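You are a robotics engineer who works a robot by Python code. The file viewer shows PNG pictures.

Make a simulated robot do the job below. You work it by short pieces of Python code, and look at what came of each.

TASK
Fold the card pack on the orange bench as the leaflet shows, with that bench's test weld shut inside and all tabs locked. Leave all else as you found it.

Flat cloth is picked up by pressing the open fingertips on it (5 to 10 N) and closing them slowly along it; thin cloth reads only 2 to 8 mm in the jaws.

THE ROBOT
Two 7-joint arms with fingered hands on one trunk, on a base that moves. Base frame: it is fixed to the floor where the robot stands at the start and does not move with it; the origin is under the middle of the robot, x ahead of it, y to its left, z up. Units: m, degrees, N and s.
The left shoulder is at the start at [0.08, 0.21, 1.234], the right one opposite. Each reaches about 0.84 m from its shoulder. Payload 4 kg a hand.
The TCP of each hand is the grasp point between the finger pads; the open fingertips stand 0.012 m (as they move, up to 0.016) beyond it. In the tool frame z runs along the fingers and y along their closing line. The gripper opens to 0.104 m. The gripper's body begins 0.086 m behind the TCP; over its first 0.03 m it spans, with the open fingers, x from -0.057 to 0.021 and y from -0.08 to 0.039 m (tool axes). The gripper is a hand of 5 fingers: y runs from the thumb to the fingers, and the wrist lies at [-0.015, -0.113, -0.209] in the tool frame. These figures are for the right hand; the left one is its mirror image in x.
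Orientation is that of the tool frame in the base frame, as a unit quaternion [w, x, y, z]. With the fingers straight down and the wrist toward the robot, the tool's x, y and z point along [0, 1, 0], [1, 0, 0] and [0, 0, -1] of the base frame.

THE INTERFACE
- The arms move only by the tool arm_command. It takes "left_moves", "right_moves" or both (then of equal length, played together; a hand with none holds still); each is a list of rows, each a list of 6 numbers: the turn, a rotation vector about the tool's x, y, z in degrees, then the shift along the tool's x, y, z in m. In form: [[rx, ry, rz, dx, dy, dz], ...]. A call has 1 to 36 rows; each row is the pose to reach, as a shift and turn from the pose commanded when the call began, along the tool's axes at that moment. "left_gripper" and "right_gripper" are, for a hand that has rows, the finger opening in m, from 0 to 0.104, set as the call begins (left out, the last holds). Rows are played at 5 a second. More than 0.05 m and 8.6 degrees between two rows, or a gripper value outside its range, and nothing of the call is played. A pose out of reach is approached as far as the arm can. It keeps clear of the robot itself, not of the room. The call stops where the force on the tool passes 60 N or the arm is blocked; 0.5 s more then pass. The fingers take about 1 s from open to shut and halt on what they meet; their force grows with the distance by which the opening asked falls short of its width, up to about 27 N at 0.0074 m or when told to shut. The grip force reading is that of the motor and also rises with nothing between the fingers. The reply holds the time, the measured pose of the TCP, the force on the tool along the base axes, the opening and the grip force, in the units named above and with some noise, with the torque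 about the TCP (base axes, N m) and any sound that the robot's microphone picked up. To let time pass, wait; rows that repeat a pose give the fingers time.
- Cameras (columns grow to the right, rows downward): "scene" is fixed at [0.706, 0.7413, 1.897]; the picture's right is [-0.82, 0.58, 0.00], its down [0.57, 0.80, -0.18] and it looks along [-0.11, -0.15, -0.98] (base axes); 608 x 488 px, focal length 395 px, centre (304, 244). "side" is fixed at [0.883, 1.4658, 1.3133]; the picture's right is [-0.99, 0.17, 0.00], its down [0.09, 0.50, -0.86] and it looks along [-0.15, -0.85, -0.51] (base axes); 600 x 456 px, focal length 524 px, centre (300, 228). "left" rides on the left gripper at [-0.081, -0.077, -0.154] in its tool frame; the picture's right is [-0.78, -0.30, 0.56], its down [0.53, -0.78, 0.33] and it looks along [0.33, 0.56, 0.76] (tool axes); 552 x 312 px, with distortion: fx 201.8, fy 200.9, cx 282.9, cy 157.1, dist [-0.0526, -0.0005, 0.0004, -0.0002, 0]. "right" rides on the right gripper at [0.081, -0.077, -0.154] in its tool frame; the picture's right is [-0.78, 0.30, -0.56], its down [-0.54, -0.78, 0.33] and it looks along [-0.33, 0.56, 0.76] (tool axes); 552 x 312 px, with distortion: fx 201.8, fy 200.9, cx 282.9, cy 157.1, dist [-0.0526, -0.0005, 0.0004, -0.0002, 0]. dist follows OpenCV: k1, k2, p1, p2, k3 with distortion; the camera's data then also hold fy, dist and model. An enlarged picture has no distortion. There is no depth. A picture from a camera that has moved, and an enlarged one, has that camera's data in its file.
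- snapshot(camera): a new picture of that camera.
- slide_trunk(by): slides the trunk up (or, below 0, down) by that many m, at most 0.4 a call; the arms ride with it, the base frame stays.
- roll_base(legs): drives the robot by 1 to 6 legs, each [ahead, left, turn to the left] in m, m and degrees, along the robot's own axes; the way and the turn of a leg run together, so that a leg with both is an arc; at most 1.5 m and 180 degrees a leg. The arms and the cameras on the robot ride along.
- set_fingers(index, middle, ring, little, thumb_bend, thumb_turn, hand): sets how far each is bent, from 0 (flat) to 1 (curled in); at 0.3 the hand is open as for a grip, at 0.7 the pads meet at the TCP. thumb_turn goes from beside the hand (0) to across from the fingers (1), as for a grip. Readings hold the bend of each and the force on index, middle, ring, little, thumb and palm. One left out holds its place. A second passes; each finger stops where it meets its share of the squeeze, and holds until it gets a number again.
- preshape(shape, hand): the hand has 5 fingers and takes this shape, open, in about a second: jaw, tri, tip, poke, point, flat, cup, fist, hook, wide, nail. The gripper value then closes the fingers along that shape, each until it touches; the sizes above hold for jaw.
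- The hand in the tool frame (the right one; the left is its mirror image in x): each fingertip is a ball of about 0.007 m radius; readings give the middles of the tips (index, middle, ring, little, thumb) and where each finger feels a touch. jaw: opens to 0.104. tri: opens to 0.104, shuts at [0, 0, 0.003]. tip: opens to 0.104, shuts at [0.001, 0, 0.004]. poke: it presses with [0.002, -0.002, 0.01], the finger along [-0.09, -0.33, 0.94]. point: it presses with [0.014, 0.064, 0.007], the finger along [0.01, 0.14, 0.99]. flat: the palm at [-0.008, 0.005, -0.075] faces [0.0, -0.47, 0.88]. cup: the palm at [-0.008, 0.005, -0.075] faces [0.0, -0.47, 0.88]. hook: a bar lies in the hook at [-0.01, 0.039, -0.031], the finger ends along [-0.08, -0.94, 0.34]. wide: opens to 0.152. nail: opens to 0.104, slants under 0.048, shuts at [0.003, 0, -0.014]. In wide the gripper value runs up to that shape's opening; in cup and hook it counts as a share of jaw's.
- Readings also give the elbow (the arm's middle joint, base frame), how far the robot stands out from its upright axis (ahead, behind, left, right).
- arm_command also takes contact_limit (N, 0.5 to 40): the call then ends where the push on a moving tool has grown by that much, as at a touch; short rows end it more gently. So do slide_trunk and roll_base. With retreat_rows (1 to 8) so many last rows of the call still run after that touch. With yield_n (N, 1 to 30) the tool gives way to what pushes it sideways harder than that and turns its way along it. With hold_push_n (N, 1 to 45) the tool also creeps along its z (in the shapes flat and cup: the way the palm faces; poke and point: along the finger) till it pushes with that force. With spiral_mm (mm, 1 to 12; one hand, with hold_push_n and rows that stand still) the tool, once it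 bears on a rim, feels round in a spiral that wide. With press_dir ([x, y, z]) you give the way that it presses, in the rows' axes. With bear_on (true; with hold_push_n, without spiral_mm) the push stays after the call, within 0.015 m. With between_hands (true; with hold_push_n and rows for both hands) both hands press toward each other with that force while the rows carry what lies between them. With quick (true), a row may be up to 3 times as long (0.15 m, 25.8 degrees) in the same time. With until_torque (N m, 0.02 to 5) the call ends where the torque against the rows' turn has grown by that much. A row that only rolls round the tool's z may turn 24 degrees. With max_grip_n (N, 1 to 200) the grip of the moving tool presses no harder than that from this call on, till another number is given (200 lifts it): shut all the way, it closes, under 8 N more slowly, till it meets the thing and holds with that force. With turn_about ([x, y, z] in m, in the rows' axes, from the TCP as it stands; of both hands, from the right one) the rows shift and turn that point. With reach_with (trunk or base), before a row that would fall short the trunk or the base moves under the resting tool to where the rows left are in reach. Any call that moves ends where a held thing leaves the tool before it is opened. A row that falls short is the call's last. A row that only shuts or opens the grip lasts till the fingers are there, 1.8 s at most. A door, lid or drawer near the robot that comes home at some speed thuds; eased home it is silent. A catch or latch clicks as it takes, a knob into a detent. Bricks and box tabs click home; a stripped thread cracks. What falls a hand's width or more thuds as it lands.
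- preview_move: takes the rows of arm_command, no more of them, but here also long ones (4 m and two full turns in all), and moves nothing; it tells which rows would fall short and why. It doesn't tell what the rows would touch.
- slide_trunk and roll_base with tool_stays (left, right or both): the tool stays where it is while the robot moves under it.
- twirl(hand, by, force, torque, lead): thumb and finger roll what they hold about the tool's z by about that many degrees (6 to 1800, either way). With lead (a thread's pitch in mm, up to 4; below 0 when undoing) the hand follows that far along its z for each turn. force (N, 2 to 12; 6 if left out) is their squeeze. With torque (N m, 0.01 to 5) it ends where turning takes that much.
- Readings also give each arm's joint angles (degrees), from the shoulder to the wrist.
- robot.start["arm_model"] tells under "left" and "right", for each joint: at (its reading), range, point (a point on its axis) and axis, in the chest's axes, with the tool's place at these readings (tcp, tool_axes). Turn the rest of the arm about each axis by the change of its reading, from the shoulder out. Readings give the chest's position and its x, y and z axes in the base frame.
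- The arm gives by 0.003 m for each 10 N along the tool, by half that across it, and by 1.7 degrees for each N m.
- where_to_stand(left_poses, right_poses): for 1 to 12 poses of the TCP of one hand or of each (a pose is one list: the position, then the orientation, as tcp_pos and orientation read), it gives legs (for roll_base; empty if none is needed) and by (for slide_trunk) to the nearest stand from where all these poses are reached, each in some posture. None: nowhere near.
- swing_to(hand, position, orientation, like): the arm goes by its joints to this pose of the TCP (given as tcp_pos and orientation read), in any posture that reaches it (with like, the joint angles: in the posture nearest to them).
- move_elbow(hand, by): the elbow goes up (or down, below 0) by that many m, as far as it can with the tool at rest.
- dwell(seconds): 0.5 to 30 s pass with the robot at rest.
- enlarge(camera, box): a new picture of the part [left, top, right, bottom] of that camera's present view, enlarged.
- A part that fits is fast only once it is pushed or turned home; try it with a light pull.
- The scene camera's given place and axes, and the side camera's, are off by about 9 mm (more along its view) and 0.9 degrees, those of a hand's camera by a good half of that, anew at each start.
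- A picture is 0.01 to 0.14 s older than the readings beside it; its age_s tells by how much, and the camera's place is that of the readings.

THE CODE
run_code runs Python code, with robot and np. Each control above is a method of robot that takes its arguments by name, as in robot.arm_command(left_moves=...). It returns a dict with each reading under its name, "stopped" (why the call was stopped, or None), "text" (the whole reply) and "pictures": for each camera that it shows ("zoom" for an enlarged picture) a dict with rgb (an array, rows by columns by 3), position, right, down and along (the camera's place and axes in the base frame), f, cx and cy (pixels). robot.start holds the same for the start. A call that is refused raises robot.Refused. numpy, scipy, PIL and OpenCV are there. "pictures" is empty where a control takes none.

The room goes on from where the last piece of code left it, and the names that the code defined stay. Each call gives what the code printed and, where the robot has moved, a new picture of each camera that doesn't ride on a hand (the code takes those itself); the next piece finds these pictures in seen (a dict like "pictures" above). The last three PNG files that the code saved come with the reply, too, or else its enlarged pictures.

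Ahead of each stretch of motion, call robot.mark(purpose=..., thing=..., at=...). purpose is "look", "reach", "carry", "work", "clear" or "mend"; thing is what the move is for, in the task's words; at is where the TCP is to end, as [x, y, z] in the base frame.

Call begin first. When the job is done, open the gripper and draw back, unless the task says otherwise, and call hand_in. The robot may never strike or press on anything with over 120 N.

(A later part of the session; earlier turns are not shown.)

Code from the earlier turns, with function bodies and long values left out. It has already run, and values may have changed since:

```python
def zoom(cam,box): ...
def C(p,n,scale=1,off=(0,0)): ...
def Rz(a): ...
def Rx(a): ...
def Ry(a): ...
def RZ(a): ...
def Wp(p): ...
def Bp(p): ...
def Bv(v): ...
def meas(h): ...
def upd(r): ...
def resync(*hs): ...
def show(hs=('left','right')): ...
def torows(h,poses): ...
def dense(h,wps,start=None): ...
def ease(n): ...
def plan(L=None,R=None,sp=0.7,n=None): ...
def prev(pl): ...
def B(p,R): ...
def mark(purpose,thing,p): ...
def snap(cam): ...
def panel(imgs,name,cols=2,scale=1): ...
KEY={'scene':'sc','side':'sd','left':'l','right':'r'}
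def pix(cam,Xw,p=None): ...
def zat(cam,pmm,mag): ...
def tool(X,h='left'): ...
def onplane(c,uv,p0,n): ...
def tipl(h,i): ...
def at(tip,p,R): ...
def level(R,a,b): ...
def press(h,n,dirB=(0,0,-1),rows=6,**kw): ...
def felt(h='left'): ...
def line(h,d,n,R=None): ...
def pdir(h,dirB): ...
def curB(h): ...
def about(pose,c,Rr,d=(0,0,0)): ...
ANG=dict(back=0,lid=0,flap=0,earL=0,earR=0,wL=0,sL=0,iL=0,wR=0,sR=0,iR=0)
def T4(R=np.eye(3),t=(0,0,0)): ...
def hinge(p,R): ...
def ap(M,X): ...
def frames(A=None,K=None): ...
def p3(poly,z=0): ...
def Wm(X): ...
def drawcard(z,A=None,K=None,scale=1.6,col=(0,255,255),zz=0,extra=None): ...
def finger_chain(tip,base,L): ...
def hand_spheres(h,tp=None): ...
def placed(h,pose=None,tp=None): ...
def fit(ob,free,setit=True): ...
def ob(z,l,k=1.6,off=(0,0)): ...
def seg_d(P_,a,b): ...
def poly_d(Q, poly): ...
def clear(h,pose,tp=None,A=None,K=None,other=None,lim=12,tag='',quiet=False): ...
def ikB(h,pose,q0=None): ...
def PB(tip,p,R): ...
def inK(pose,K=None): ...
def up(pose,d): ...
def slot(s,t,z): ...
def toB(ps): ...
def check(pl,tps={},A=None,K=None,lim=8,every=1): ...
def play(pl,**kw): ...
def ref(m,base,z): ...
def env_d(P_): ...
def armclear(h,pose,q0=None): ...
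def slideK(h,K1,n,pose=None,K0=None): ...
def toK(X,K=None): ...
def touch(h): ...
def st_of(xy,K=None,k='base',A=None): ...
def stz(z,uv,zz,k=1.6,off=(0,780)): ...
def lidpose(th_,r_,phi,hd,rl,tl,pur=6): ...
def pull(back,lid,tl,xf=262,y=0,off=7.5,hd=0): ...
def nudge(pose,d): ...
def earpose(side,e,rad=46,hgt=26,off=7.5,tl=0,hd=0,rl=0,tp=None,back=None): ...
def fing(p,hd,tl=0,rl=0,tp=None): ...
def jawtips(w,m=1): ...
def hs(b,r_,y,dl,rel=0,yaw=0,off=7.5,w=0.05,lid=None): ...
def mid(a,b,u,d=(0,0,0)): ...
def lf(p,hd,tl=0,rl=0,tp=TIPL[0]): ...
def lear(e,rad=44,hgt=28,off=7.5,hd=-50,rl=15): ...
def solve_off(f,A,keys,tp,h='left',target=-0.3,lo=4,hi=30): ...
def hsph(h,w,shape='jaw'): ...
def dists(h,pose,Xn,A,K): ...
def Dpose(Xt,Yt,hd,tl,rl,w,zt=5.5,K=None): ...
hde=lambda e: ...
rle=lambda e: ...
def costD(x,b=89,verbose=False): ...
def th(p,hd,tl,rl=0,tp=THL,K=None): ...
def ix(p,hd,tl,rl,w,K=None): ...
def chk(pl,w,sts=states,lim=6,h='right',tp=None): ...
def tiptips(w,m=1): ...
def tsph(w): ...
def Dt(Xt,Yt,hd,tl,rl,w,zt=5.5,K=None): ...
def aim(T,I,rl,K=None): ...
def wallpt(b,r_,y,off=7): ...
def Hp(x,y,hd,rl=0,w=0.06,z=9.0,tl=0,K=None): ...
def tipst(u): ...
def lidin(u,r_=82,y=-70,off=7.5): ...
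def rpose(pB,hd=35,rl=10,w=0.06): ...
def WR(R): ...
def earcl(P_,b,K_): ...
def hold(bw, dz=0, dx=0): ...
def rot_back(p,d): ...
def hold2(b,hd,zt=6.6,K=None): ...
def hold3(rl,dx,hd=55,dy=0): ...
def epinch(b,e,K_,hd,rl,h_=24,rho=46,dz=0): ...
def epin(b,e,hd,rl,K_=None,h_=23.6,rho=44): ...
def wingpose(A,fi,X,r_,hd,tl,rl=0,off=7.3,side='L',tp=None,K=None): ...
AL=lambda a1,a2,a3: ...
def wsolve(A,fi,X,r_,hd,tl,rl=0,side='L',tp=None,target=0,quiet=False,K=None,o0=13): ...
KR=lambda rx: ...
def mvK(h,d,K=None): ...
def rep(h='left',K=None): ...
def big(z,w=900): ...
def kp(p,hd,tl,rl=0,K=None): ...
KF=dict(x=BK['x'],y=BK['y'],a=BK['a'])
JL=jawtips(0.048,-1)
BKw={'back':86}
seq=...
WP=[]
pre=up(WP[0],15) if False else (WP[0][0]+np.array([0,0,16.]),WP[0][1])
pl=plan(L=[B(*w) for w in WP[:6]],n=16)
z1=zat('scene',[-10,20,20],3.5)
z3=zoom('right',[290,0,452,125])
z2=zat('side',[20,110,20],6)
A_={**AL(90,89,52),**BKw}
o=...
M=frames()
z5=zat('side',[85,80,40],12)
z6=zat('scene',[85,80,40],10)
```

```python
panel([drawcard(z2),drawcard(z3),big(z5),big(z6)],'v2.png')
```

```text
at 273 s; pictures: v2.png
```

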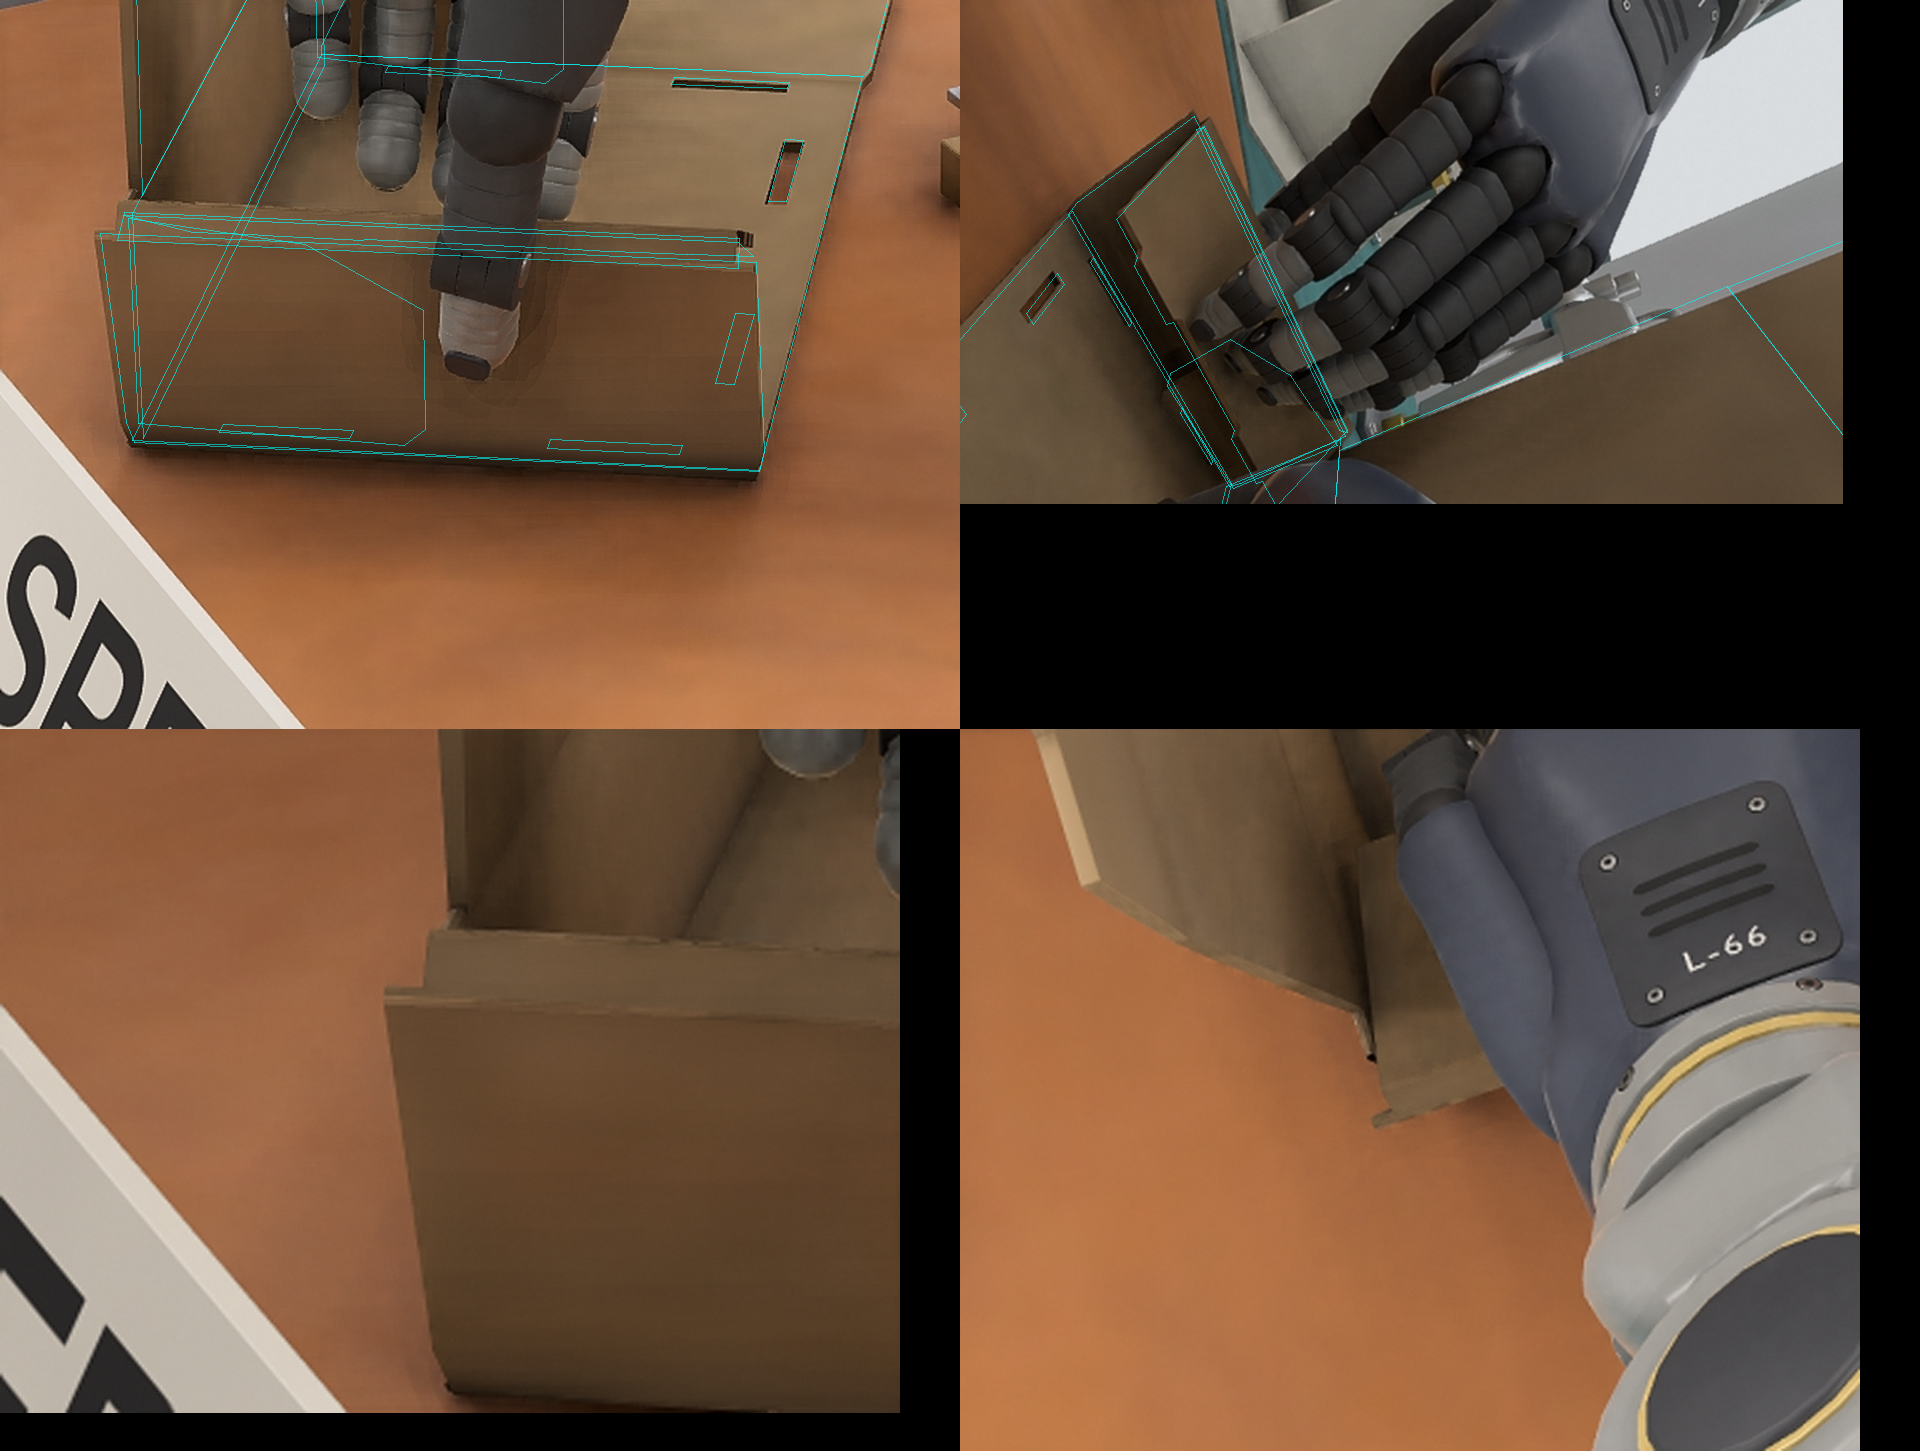

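```python
w1=kp((-12.5,86,36.5),-87,0,7); w2=kp((-12.3,81.3,34.5),-88,0,6)
mark('work','left inner wall',B(*w2)[0])
pl=plan(L=[B(*w1),B(*w2)],n=5)
r=play(pl,left_gripper=0.036); rep(); touch('left'); rep('right')
z3=zoom('right',[290,0,452,125]); z3['cam']=C(z3,KEY['right']); z2=zat('side',[20,110,20],6)
A_={**AL(90,75,60),'back':90}
panel([drawcard(z2,A=A_),drawcard(z3,A=A_)],'v.png')
```

```text
t 274.9 stop None sound None | F(blank) [-0.8  7.2  5.6] ff [1.1, 0.0, 0.0, 0.0, 7.1, 0.1] bend [0.62, 0.6, 0.59, 0.6, 0.59, 1.0] w 0.0313
  tcp [-13.5  85.7  37. ] cmd [-12.3  81.3  34.5] tips [[-18.6, 65.8, 33.1], [-1.6, 64.2, 35.5], [14.2, 66.3, 39.3], [29.1, 63.5, 53.6], [-14.8, 104.6, 34.9]]
  q [-11.5, 36.0, 7.7, 64.2, 33.0, -106.6, -105.5]
   left_torque: [0.08, -0.01, 0.0]
   left_fingertips: [[-0.0062, 0.0197, 0.0031], [0.0109, 0.0219, 0.0025], [0.0271, 0.0204, 0.0005], [0.0433, 0.0236, -0.0122], [-0.0008, -0.019, 0.0021]]
   left_touch: [[-0.0058, 0.0144, 0.007], -, -, -, [0.0001, -0.0126, 0.0019]]
t 274.9 stop None sound None | F(blank) [-0.2 -1.5 25.5] ff [5.2, 0.0, 0.0, 0.0, 29.5, 0.1] bend [0.47, 1.0, 1.0, 1.0, 0.69, 1.0] w 0.0306
  tcp [ 15.4 -90.3   7.4] cmd [ 15.  -90.   -1.3] tips [[10.3, -53.7, 6.1], [8.4, -97.8, 65.2], [24.0, -98.6, 74.9], [31.7, -100.3, 84.2], [21.5, -97.3, 5.9]]
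  q [51.2, 77.6, -133.7, 103.6, 12.6, -16.2, 39.1]
at 276 s; pictures: scene, side, v.png
```

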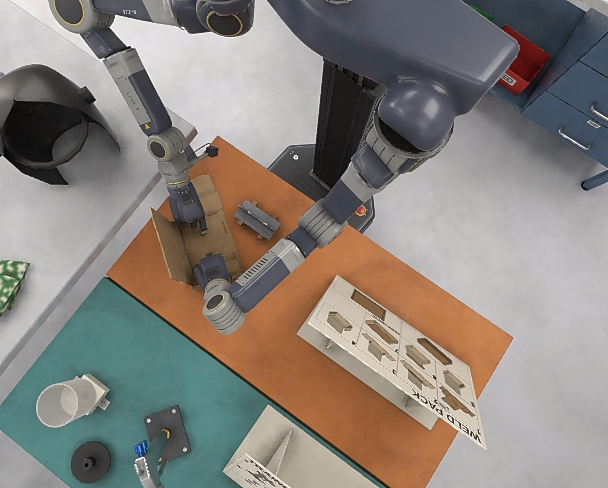

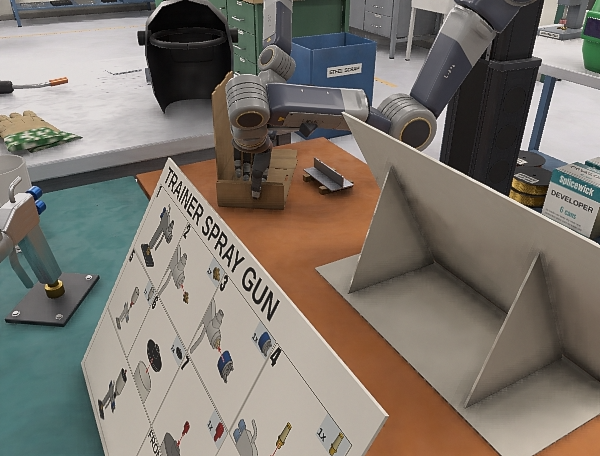

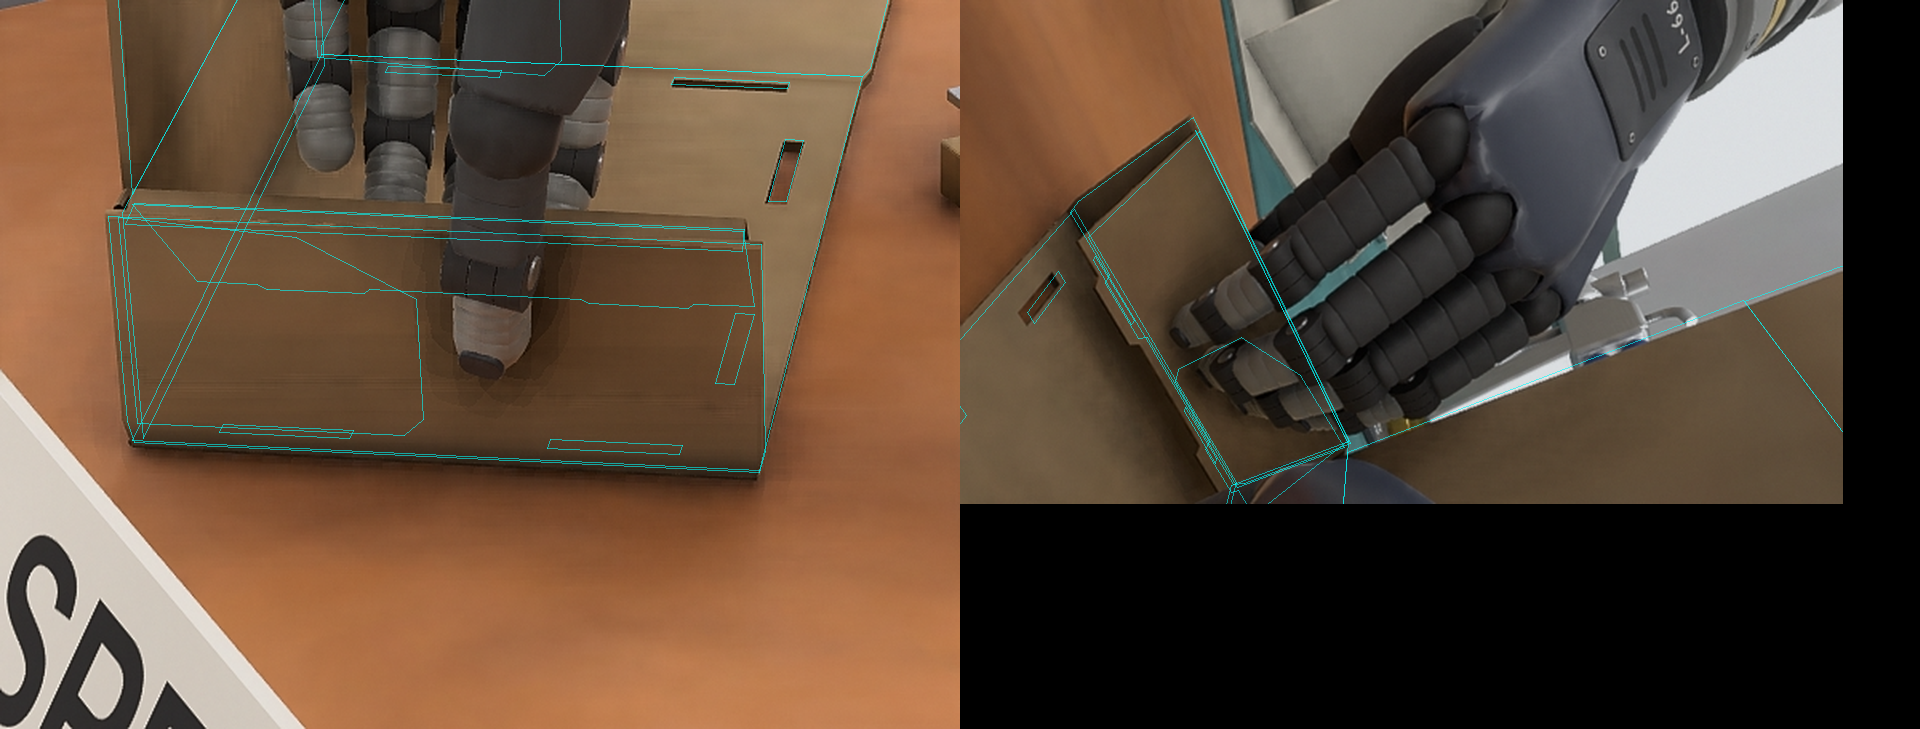

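```python
w1=kp((-12.3,85,31),-88,0,6); w2=kp((-12,92,22),-89,0,5); w3=kp((-12,95.3,22),-90,0,5)
mark('work','left inner wall',B(*w3)[0])
pl=plan(L=[B(*w1),B(*w2)],n=5)
r=play(pl); rep(); touch('left')
z3a=zoom('right',[290,0,452,125]); z3a['cam']=C(z3a,KEY['right'])
ok=np.linalg.norm(r['left_ft_force'])<12
if ok:
    pl=plan(L=[B(*w3)],n=3); pl['left']+=[pl['left'][-1]]*2
    r=play(pl,left_gripper=0.0); rep(); touch('left'); rep('right')
z3=zoom('right',[290,0,452,125]); z3['cam']=C(z3,KEY['right']); z2=zat('side',[20,110,20],6)
A_={**AL(90,90,90),'back':90}
panel([big(z3a),drawcard(z3,A=A_),drawcard(z2,A=A_),big(z3)],'v.png')
```

```text
TXT ['stopped in row 4 (left hand): the held thing left the tool; the commanded pose is now the measured one']
t 276.9 stop stopped in row 4 (left hand): the held thing left the tool; the commanded pose is now the measured one sound None | F(blank) [ 0.1 -1.7  0.8] ff [0.6, 0.6, 0.1, 0.1, 0.1, 0.0] bend [0.56, 0.56, 0.55, 0.56, 0.56, 1.0] w 0.0359
  tcp [-12.2  88.2  29.7] cmd [-12.2  88.2  29.7] tips [[-16.9, 63.1, 24.9], [0.4, 63.2, 26.3], [15.2, 61.3, 32.7], [29.6, 61.3, 46.0], [-12.6, 114.0, 26.6]]
  q [-11.0, 36.0, 7.5, 62.7, 33.0, -105.9, -106.8]
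   left_torque: [-0.04, 0.02, -0.03]
   left_fingertips: [[-0.0059, 0.025, 0.0041], [0.0115, 0.0254, 0.0045], [0.0268, 0.0277, -0.0004], [0.0424, 0.0281, -0.0121], [0.0001, -0.0258, 0.0031]]
   left_touch: [[-0.0052, 0.0216, 0.0074], [0.0082, 0.0218, 0.0099], -, -, -]
t 278.5 stop None sound None | F(blank) [-1.2  0.8  0.4] ff [1.0, 0.6, 0.1, 0.1, 2.1, 0.0] bend [0.56, 0.56, 0.59, 0.64, 0.68, 1.0] w 0.0211
  tcp [-12.6  95.4  21.5] cmd [-12.   95.3  22. ] tips [[-18.1, 70.4, 16.9], [-0.8, 70.0, 18.1], [14.1, 72.6, 23.6], [27.6, 78.4, 37.3], [-12.4, 106.8, 18.0]]
  q [-9.7, 37.5, 7.0, 58.6, 32.6, -106.0, -109.7]
   left_mean force: [-0.47, -1.17, 1.24]
   left_torque: [-0.01, 0.01, -0.03]
   left_fingertips: [[-0.0059, 0.025, 0.0041], [0.0115, 0.0254, 0.0045], [0.0268, 0.0228, 0.0003], [0.0415, 0.0171, -0.0122], [-0.0001, -0.0114, 0.0034]]
   left_touch: [[-0.0058, 0.0189, 0.0053], [0.0104, 0.019, 0.0066], -, -, [0.0003, -0.005, 0.003]]
t 278.5 stop None sound None | F(blank) [ 1.2 -1.5 26.3] ff [8.2, 0.1, 0.1, 0.0, 28.9, 0.0] bend [0.46, 1.0, 1.0, 1.0, 0.69, 1.0] w 0.0322
  tcp [ 16.5 -90.1   8.4] cmd [ 15.  -90.   -1.3] tips [[9.2, -51.2, 5.7], [9.5, -97.9, 66.2], [25.1, -98.8, 75.9], [32.9, -100.5, 85.1], [22.7, -97.8, 7.3]]
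  q [51.5, 77.4, -133.5, 103.6, 12.4, -15.9, 39.1]
at 279 s; pictures: scene, side, v.png
```

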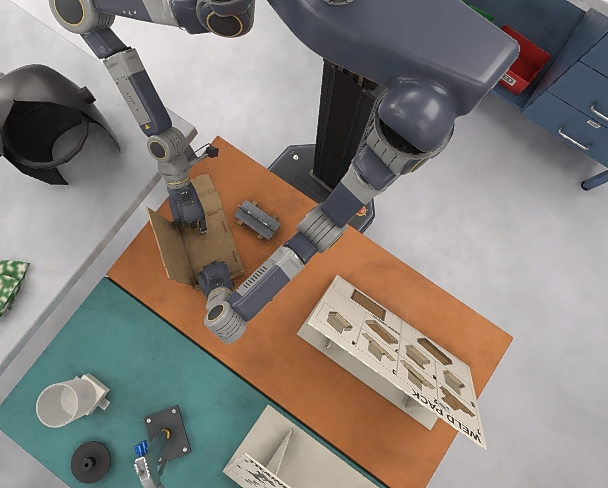

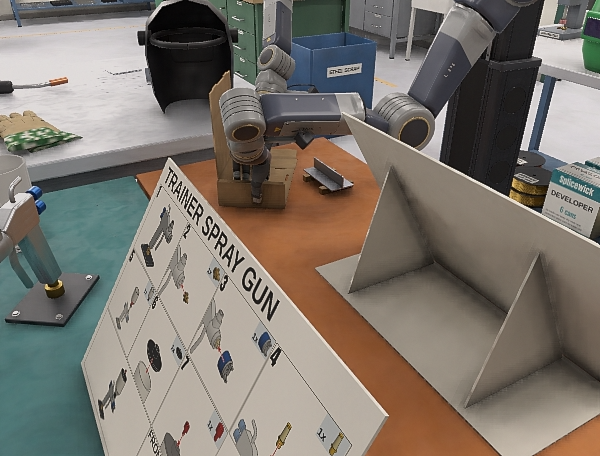

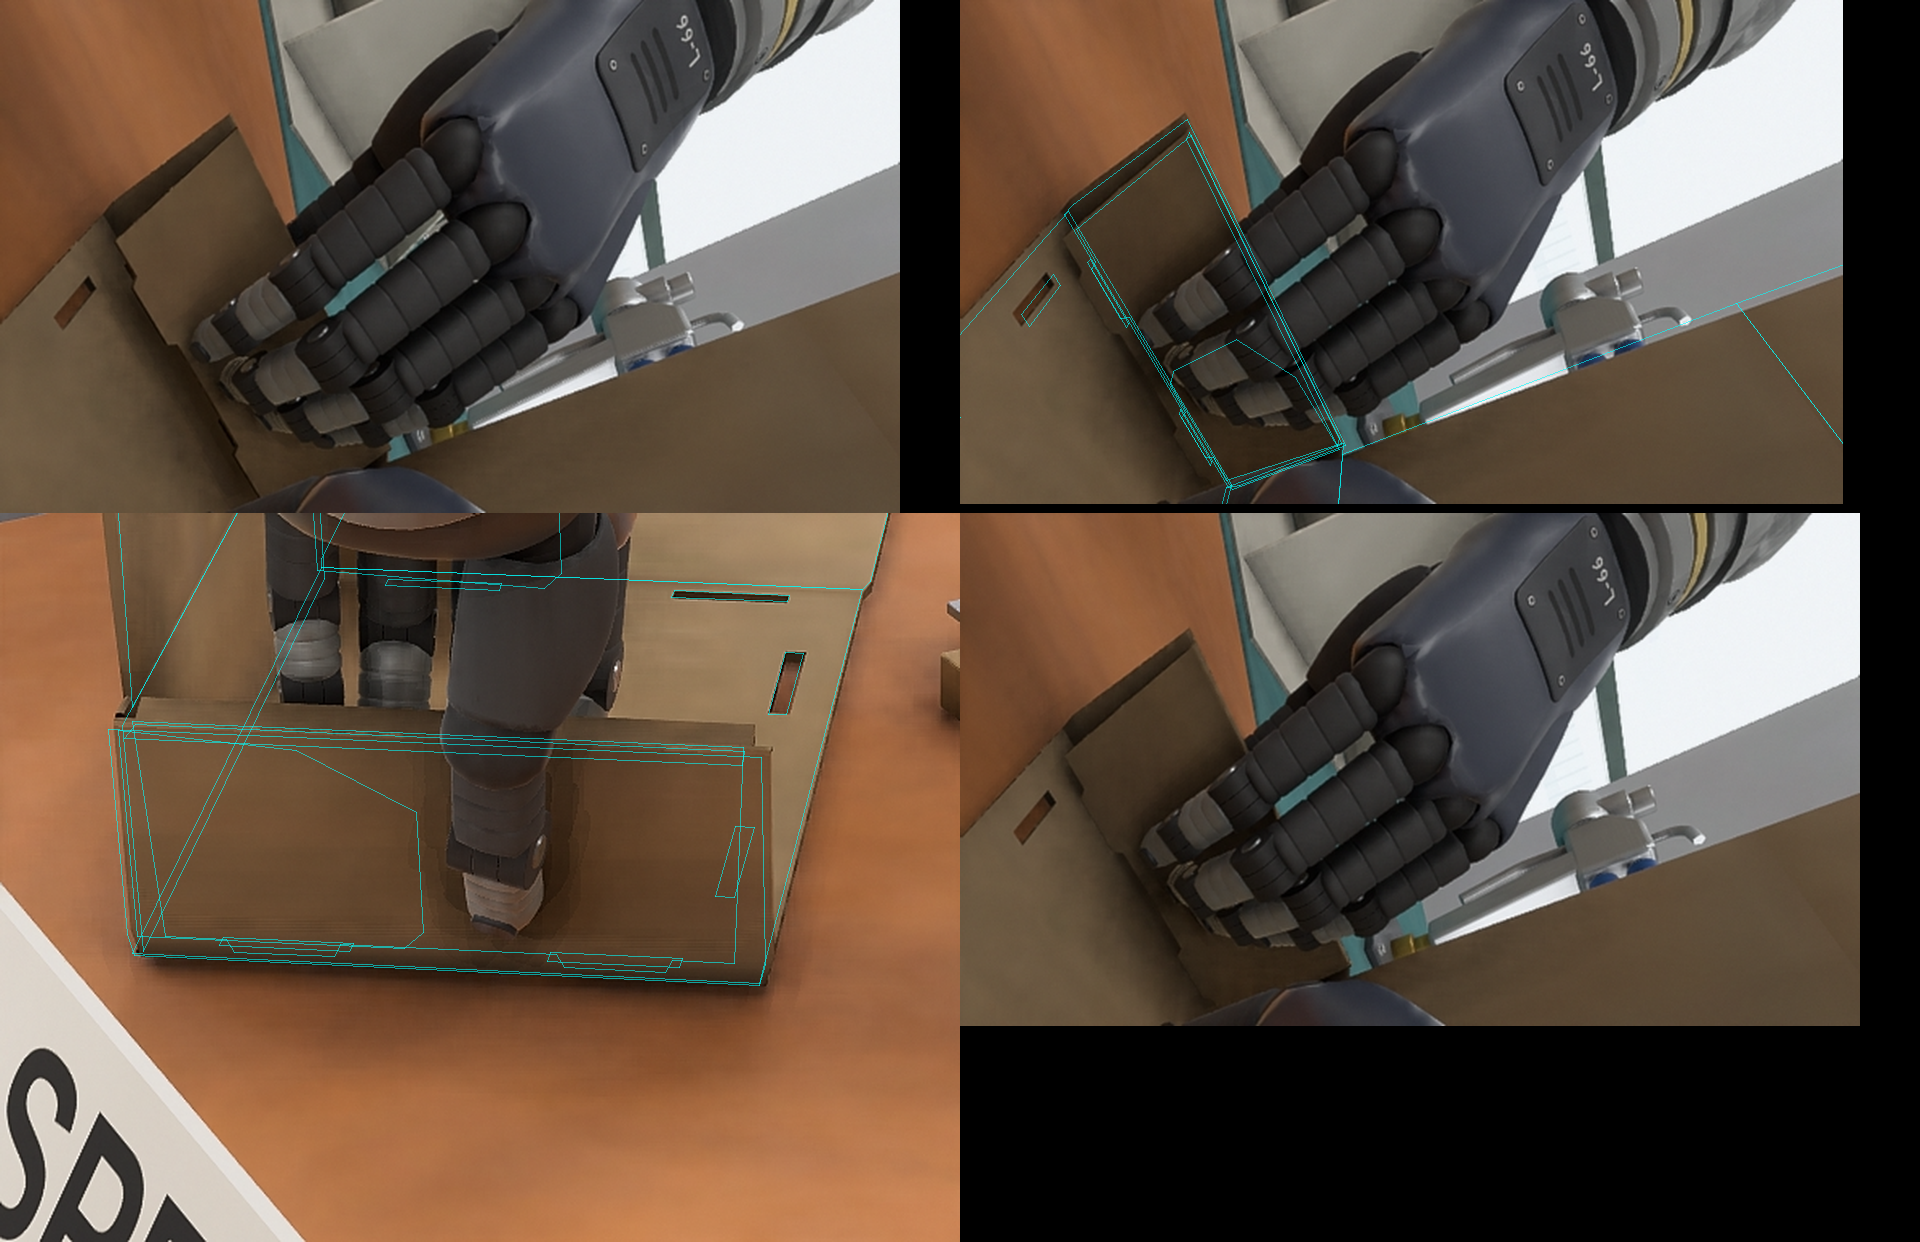

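```python
r=upd(robot.dwell(seconds=1.2)); rep(); touch('left'); print([l for l in r['text'].split('\n') if not l.startswith(('left','right','chest','trunk','robot x','stands','time'))], r['left_grasp_force'])
z3=zoom('right',[300,30,392,110]); z3['cam']=C(z3,KEY['right']); z2=zat('side',[20,110,20],6)
panel([drawcard(z2,A=A_),big(z3)],'v.png')
```

```text
t 280.4 stop None sound None | F(blank) [-1.5  7.   0.2] ff [8.3, 2.9, 2.5, 0.1, 21.3, 0.1] bend [0.65, 0.65, 0.64, 0.65, 0.68, 1.0] w 0.0146
  tcp [-13.2  99.1  20.7] cmd [-12.   95.3  22. ] tips [[-18.8, 83.3, 17.1], [-3.4, 83.2, 19.8], [13.5, 83.5, 23.1], [27.1, 82.1, 36.3], [-14.2, 102.8, 19.2]]
  q [-9.5, 37.6, 7.0, 58.5, 32.4, -106.0, -109.9]
   left_mean force: [0.4, 7.43, 0.29]
   left_torque: [0.05, 0.0, -0.11]
   left_fingertips: [[-0.0059, 0.0158, 0.0031], [0.0097, 0.0159, 0.0017], [0.0268, 0.0157, -0.0002], [0.0415, 0.0171, -0.0122], [-0.0011, -0.0037, 0.0014]]
   left_touch: [[-0.006, 0.0101, 0.0031], [0.0094, 0.0095, 0.0007], [0.0266, 0.0093, -0.0011], -, [-0.0009, 0.001, 0.0011]]
[] 27.2
at 280 s; pictures: scene, side, v.png
```

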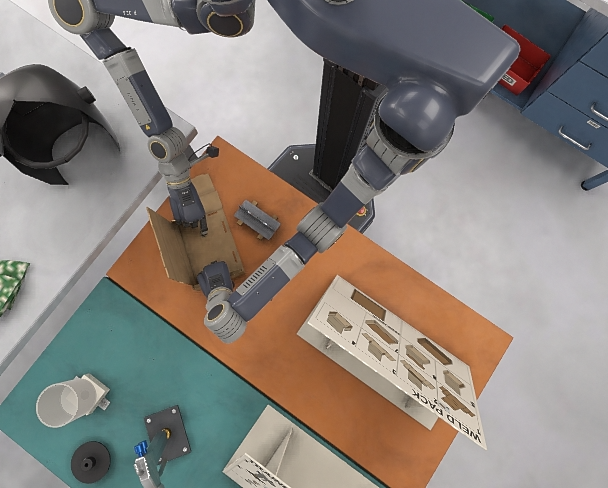

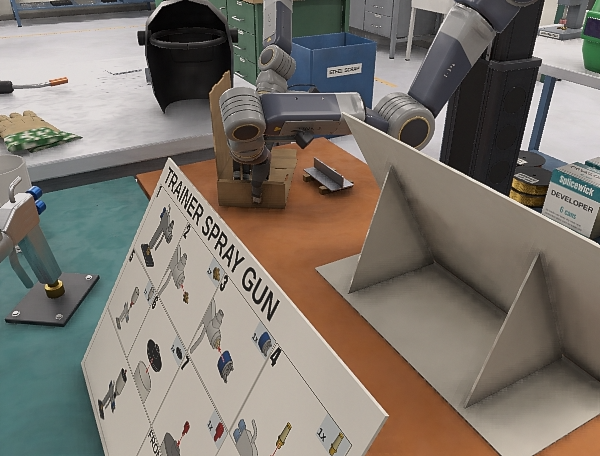

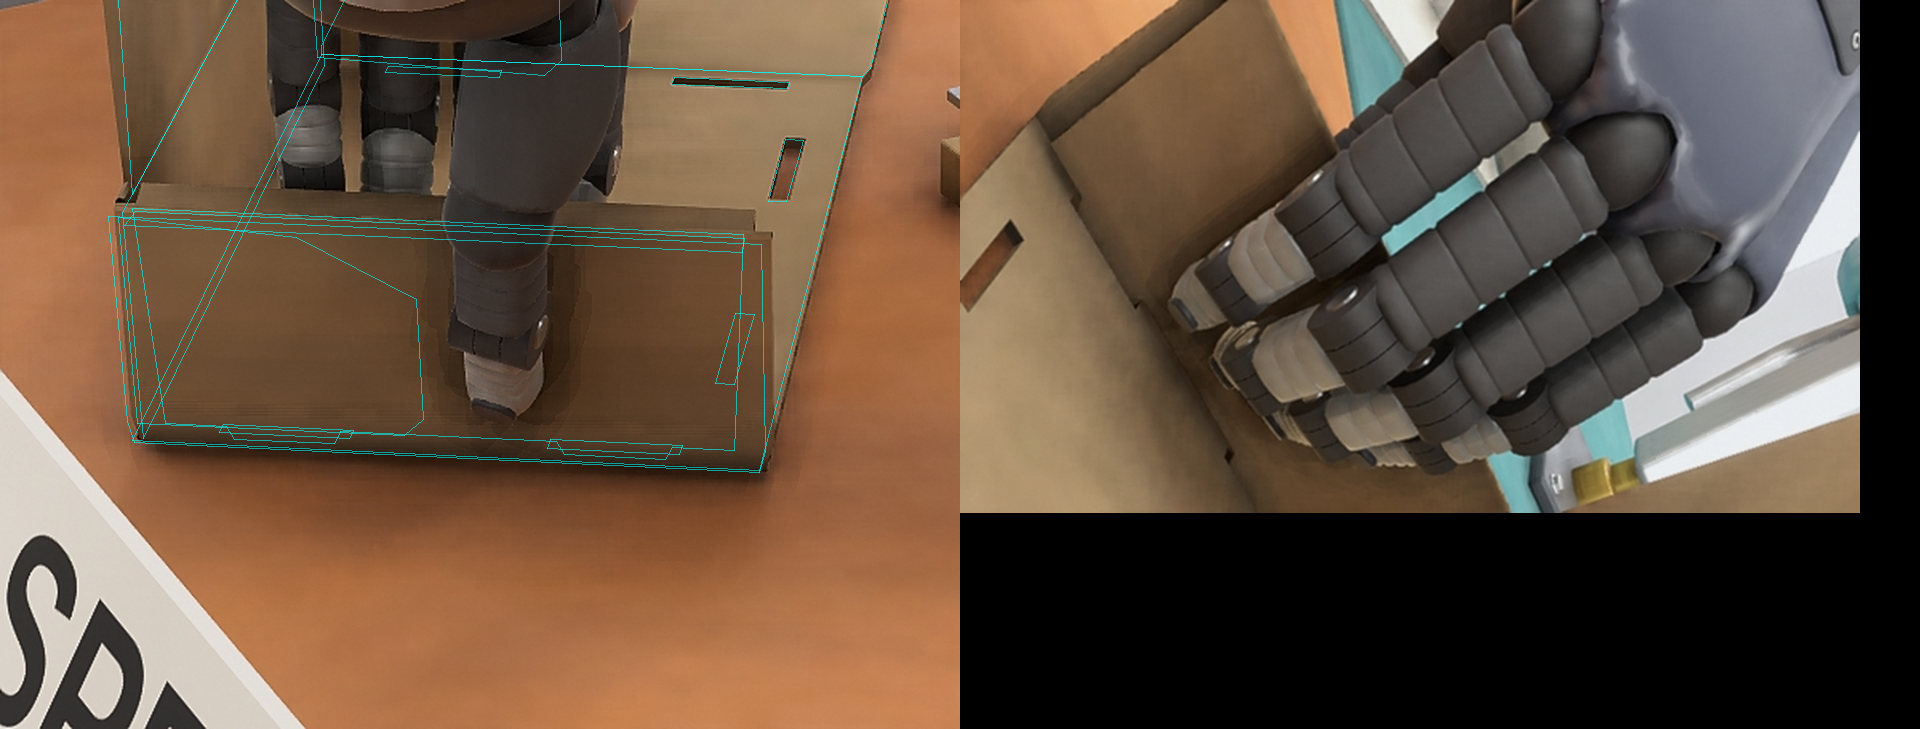

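```python
za=zoom('right',[303,48,333,88]); zb=zoom('right',[305,70,345,110]); zc=zat('side',[-30,135,40],12); zd=zoom('left',[250,100,400,220])
panel([big(za,700),big(zb,700),big(zc),big(zd)],'v.png')
```

```text
at 280 s; pictures: v.png
```

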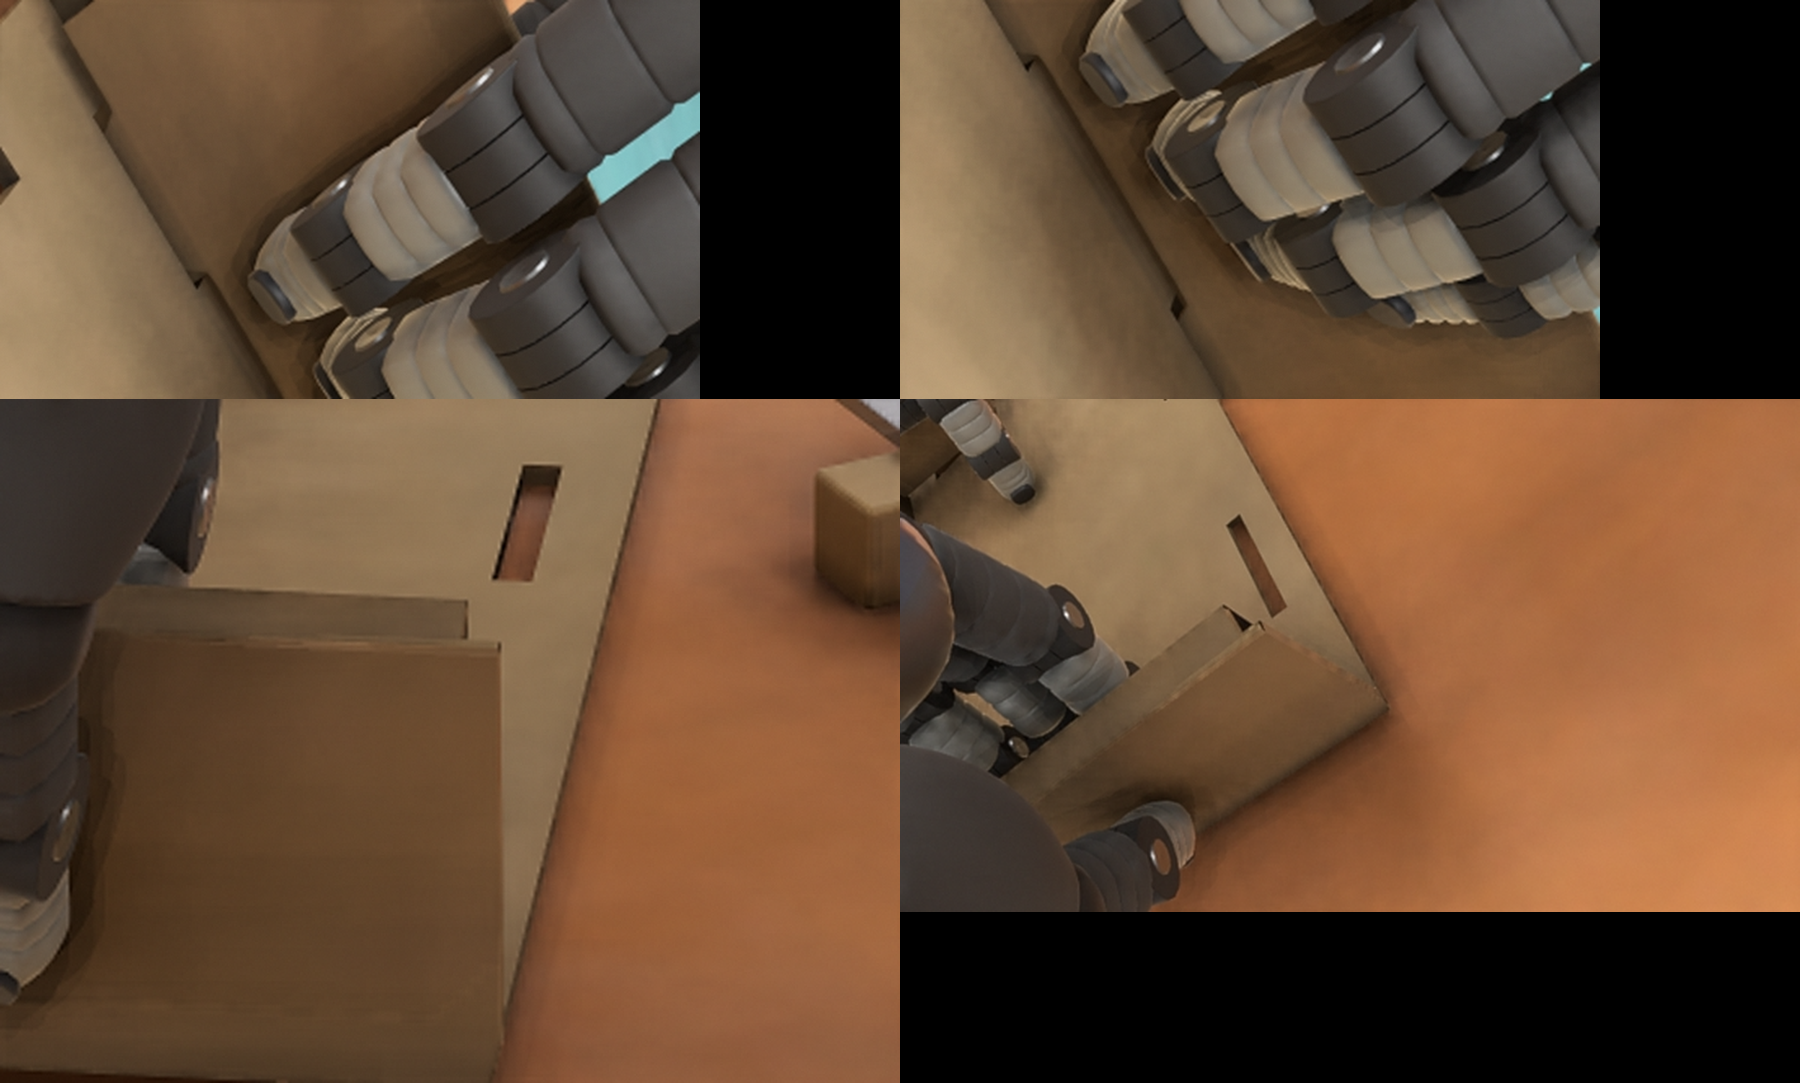

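```python
w3=kp((-12.5,100.5,15),-90,-4,5)
mark('work','left inner wall',B(*w3)[0])
pl=plan(L=[B(*w3)],n=5); pl['left']+=[pl['left'][-1]]
r=play(pl); rep(); touch('left')
za=zoom('right',[300,30,392,110]);  zc=zat('side',[-30,135,40],12); z2=zat('side',[20,110,20],6); zd=zoom('left',[250,100,400,220])
panel([big(za),big(zc),drawcard(z2,A=A_),big(zd)],'v.png')
```

```text
t 281.6 stop None sound None | F(blank) [-1.9  0.1  9.4] ff [11.5, 4.7, 4.1, 0.0, 20.4, 0.0] bend [0.65, 0.64, 0.65, 0.64, 0.73, 1.0] w 0.014
  tcp [-13.2 100.8  20.5] cmd [-12.5 100.5  15. ] tips [[-18.9, 85.2, 15.9], [-2.5, 84.9, 18.7], [13.9, 85.7, 22.6], [26.9, 82.6, 35.2], [-14.5, 104.0, 19.5]]
  q [-9.9, 37.0, 5.4, 60.1, 30.3, -105.0, -109.2]
   left_torque: [-0.12, 0.03, -0.1]
   left_fingertips: [[-0.0059, 0.0158, 0.0031], [0.0107, 0.0159, 0.0018], [0.0274, 0.0148, -0.0006], [0.0415, 0.0171, -0.0122], [-0.0014, -0.0032, 0.001]]
   left_touch: [[-0.0061, 0.0104, 0.0034], [0.0105, 0.0116, 0.0022], [0.0277, 0.0121, -0.0005], -, [-0.0005, 0.0014, -0.0006]]
at 282 s; pictures: scene, side, v.png
```

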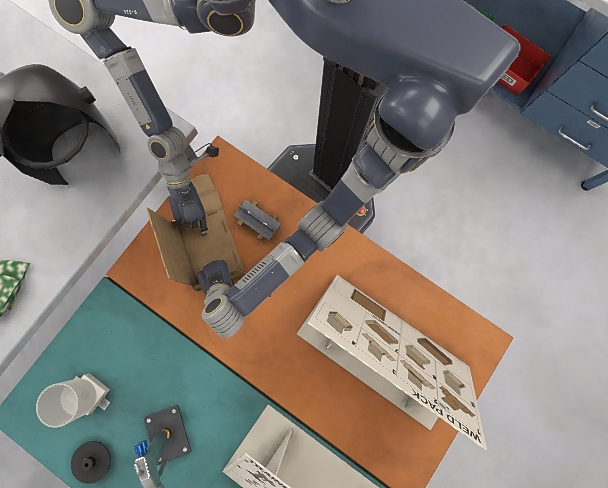

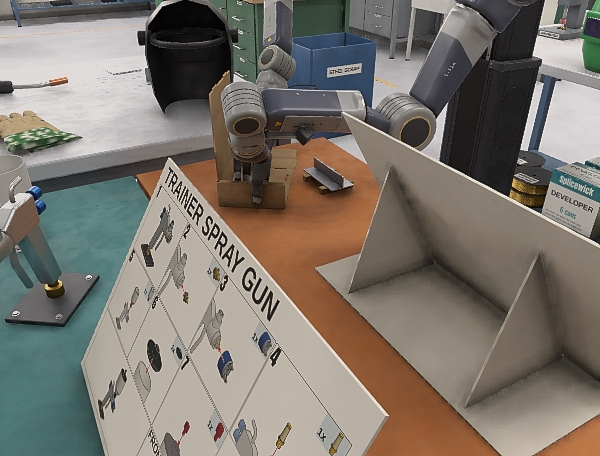

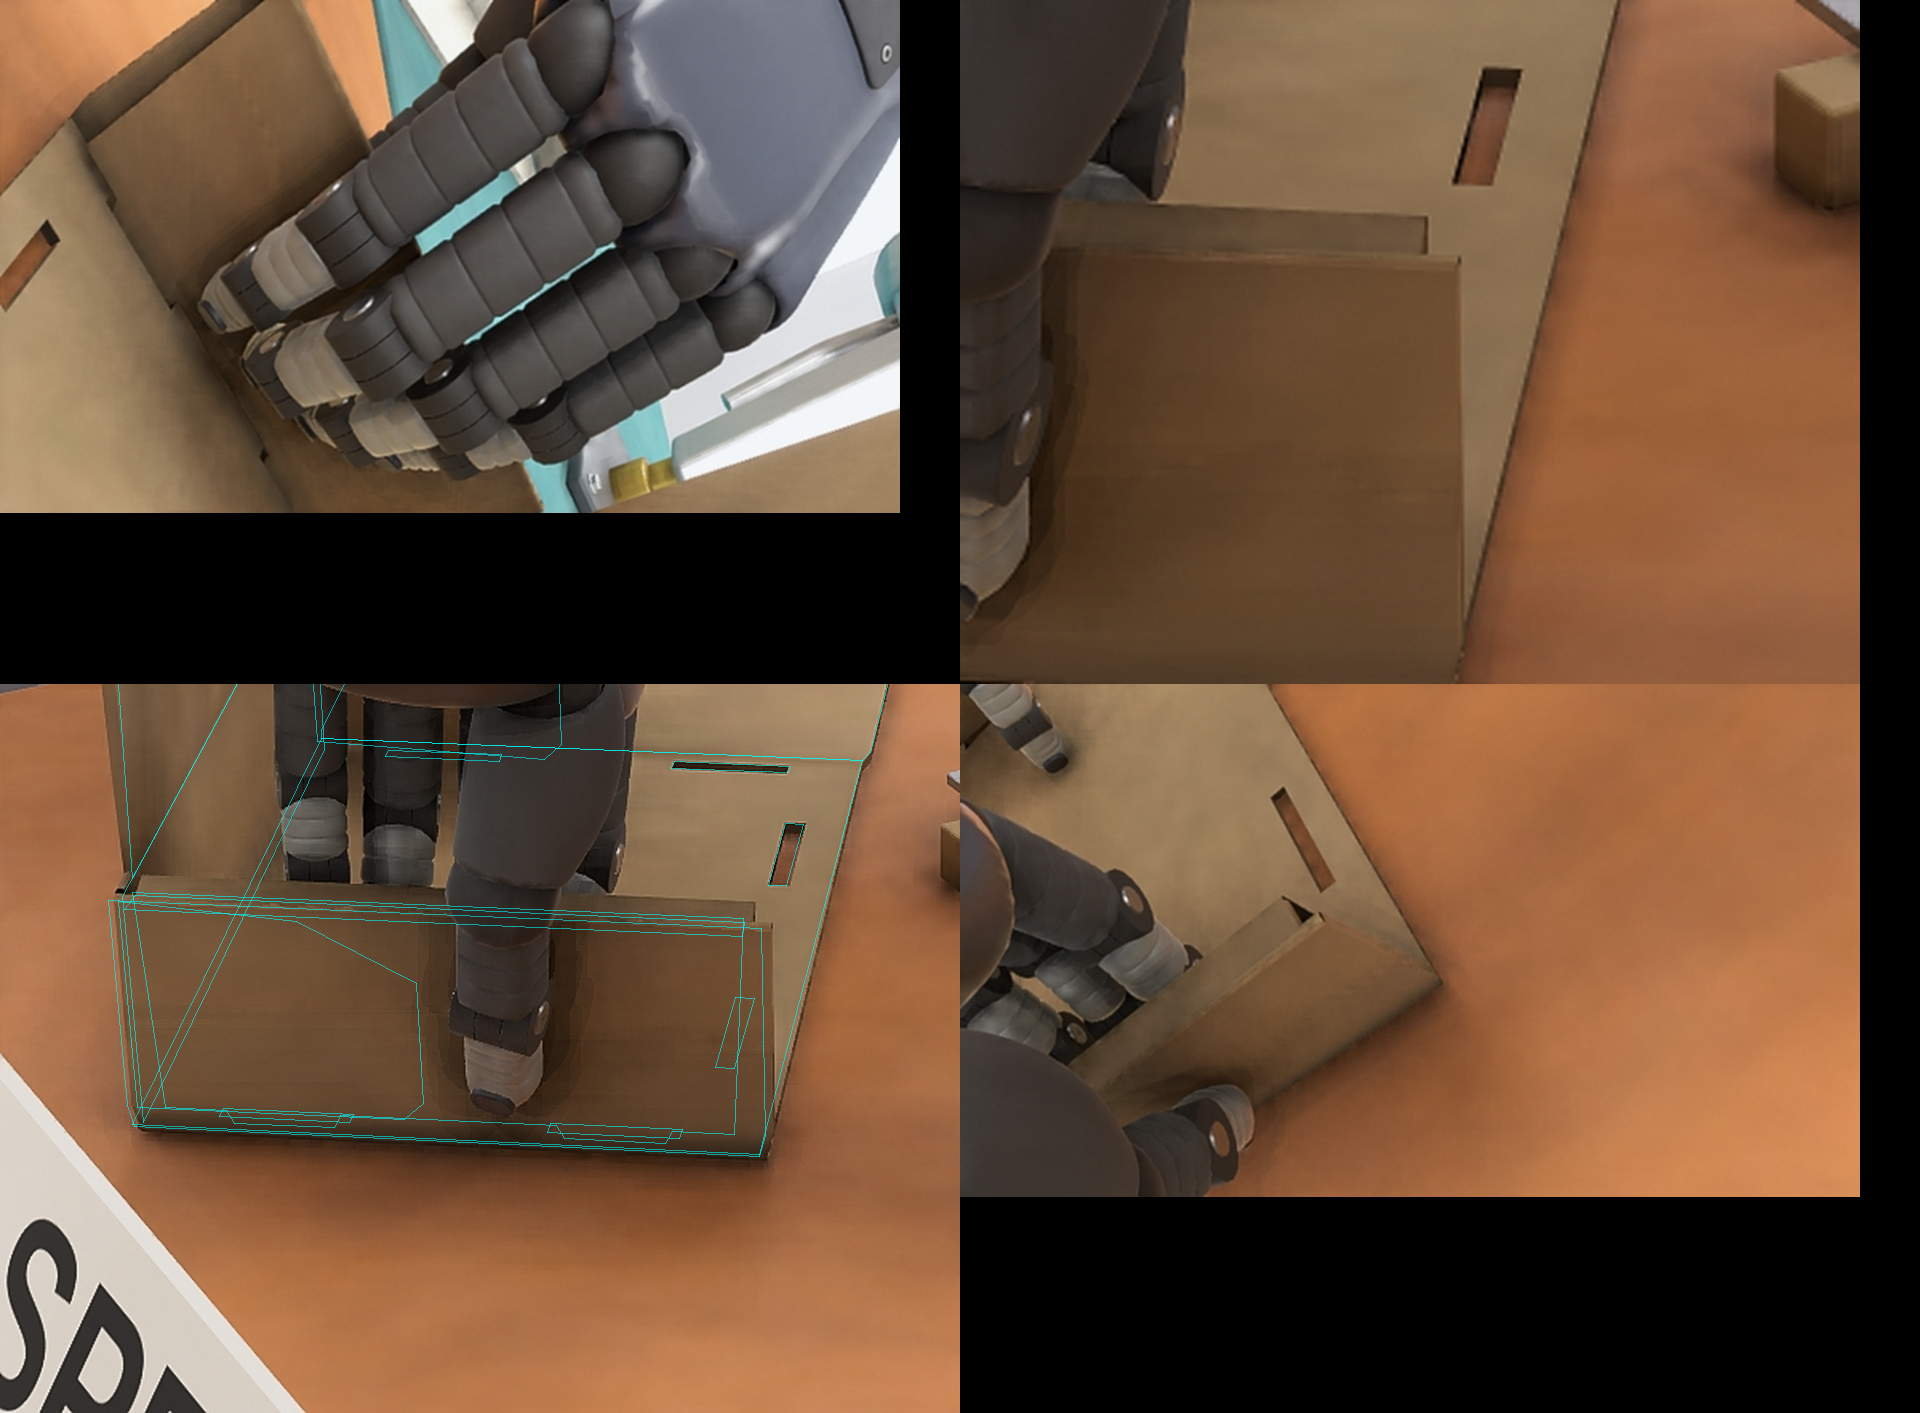

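```python
w3=kp((-12.5,96,19),-90,-2,5)
mark('clear','left inner wall',B(*w3)[0])
pl=plan(L=[B(*w3)],n=4); pl['left']+=[pl['left'][-1]]
r=play(pl,left_gripper=0.028); rep(); touch('left')
za=zoom('right',[300,30,392,110]);  zb=zoom('right',[303,48,333,88]); z2=zat('side',[20,110,20],6); zd=zoom('left',[250,100,400,220])
panel([big(za),big(zb),drawcard(z2,A=A_),big(zd)],'v.png')
```

```text
TXT ['heard: click, click']
t 283.9 stop None sound None | F(blank) [-0.1  0.2  0. ] ff [0.0, 0.0, 0.1, 0.0, 0.0, 0.0] bend [0.6, 0.59, 0.6, 0.59, 0.58, 1.0] w 0.0294
  tcp [-13.4  94.9  17.2] cmd [-12.5  96.   19. ] tips [[-18.6, 73.7, 11.4], [-2.2, 73.6, 13.4], [14.0, 73.9, 18.3], [27.7, 70.1, 32.2], [-13.2, 117.0, 14.2]]
  q [-10.1, 36.7, 5.9, 60.1, 31.3, -105.1, -109.1]
   left_torque: [0.01, 0.01, 0.0]
   left_fingertips: [[-0.0056, 0.0214, 0.0045], [0.0109, 0.0214, 0.004], [0.0275, 0.0209, 0.0006], [0.0424, 0.0242, -0.0122], [-0.0001, -0.022, 0.0038]]
at 284 s; pictures: scene, side, v.png
```

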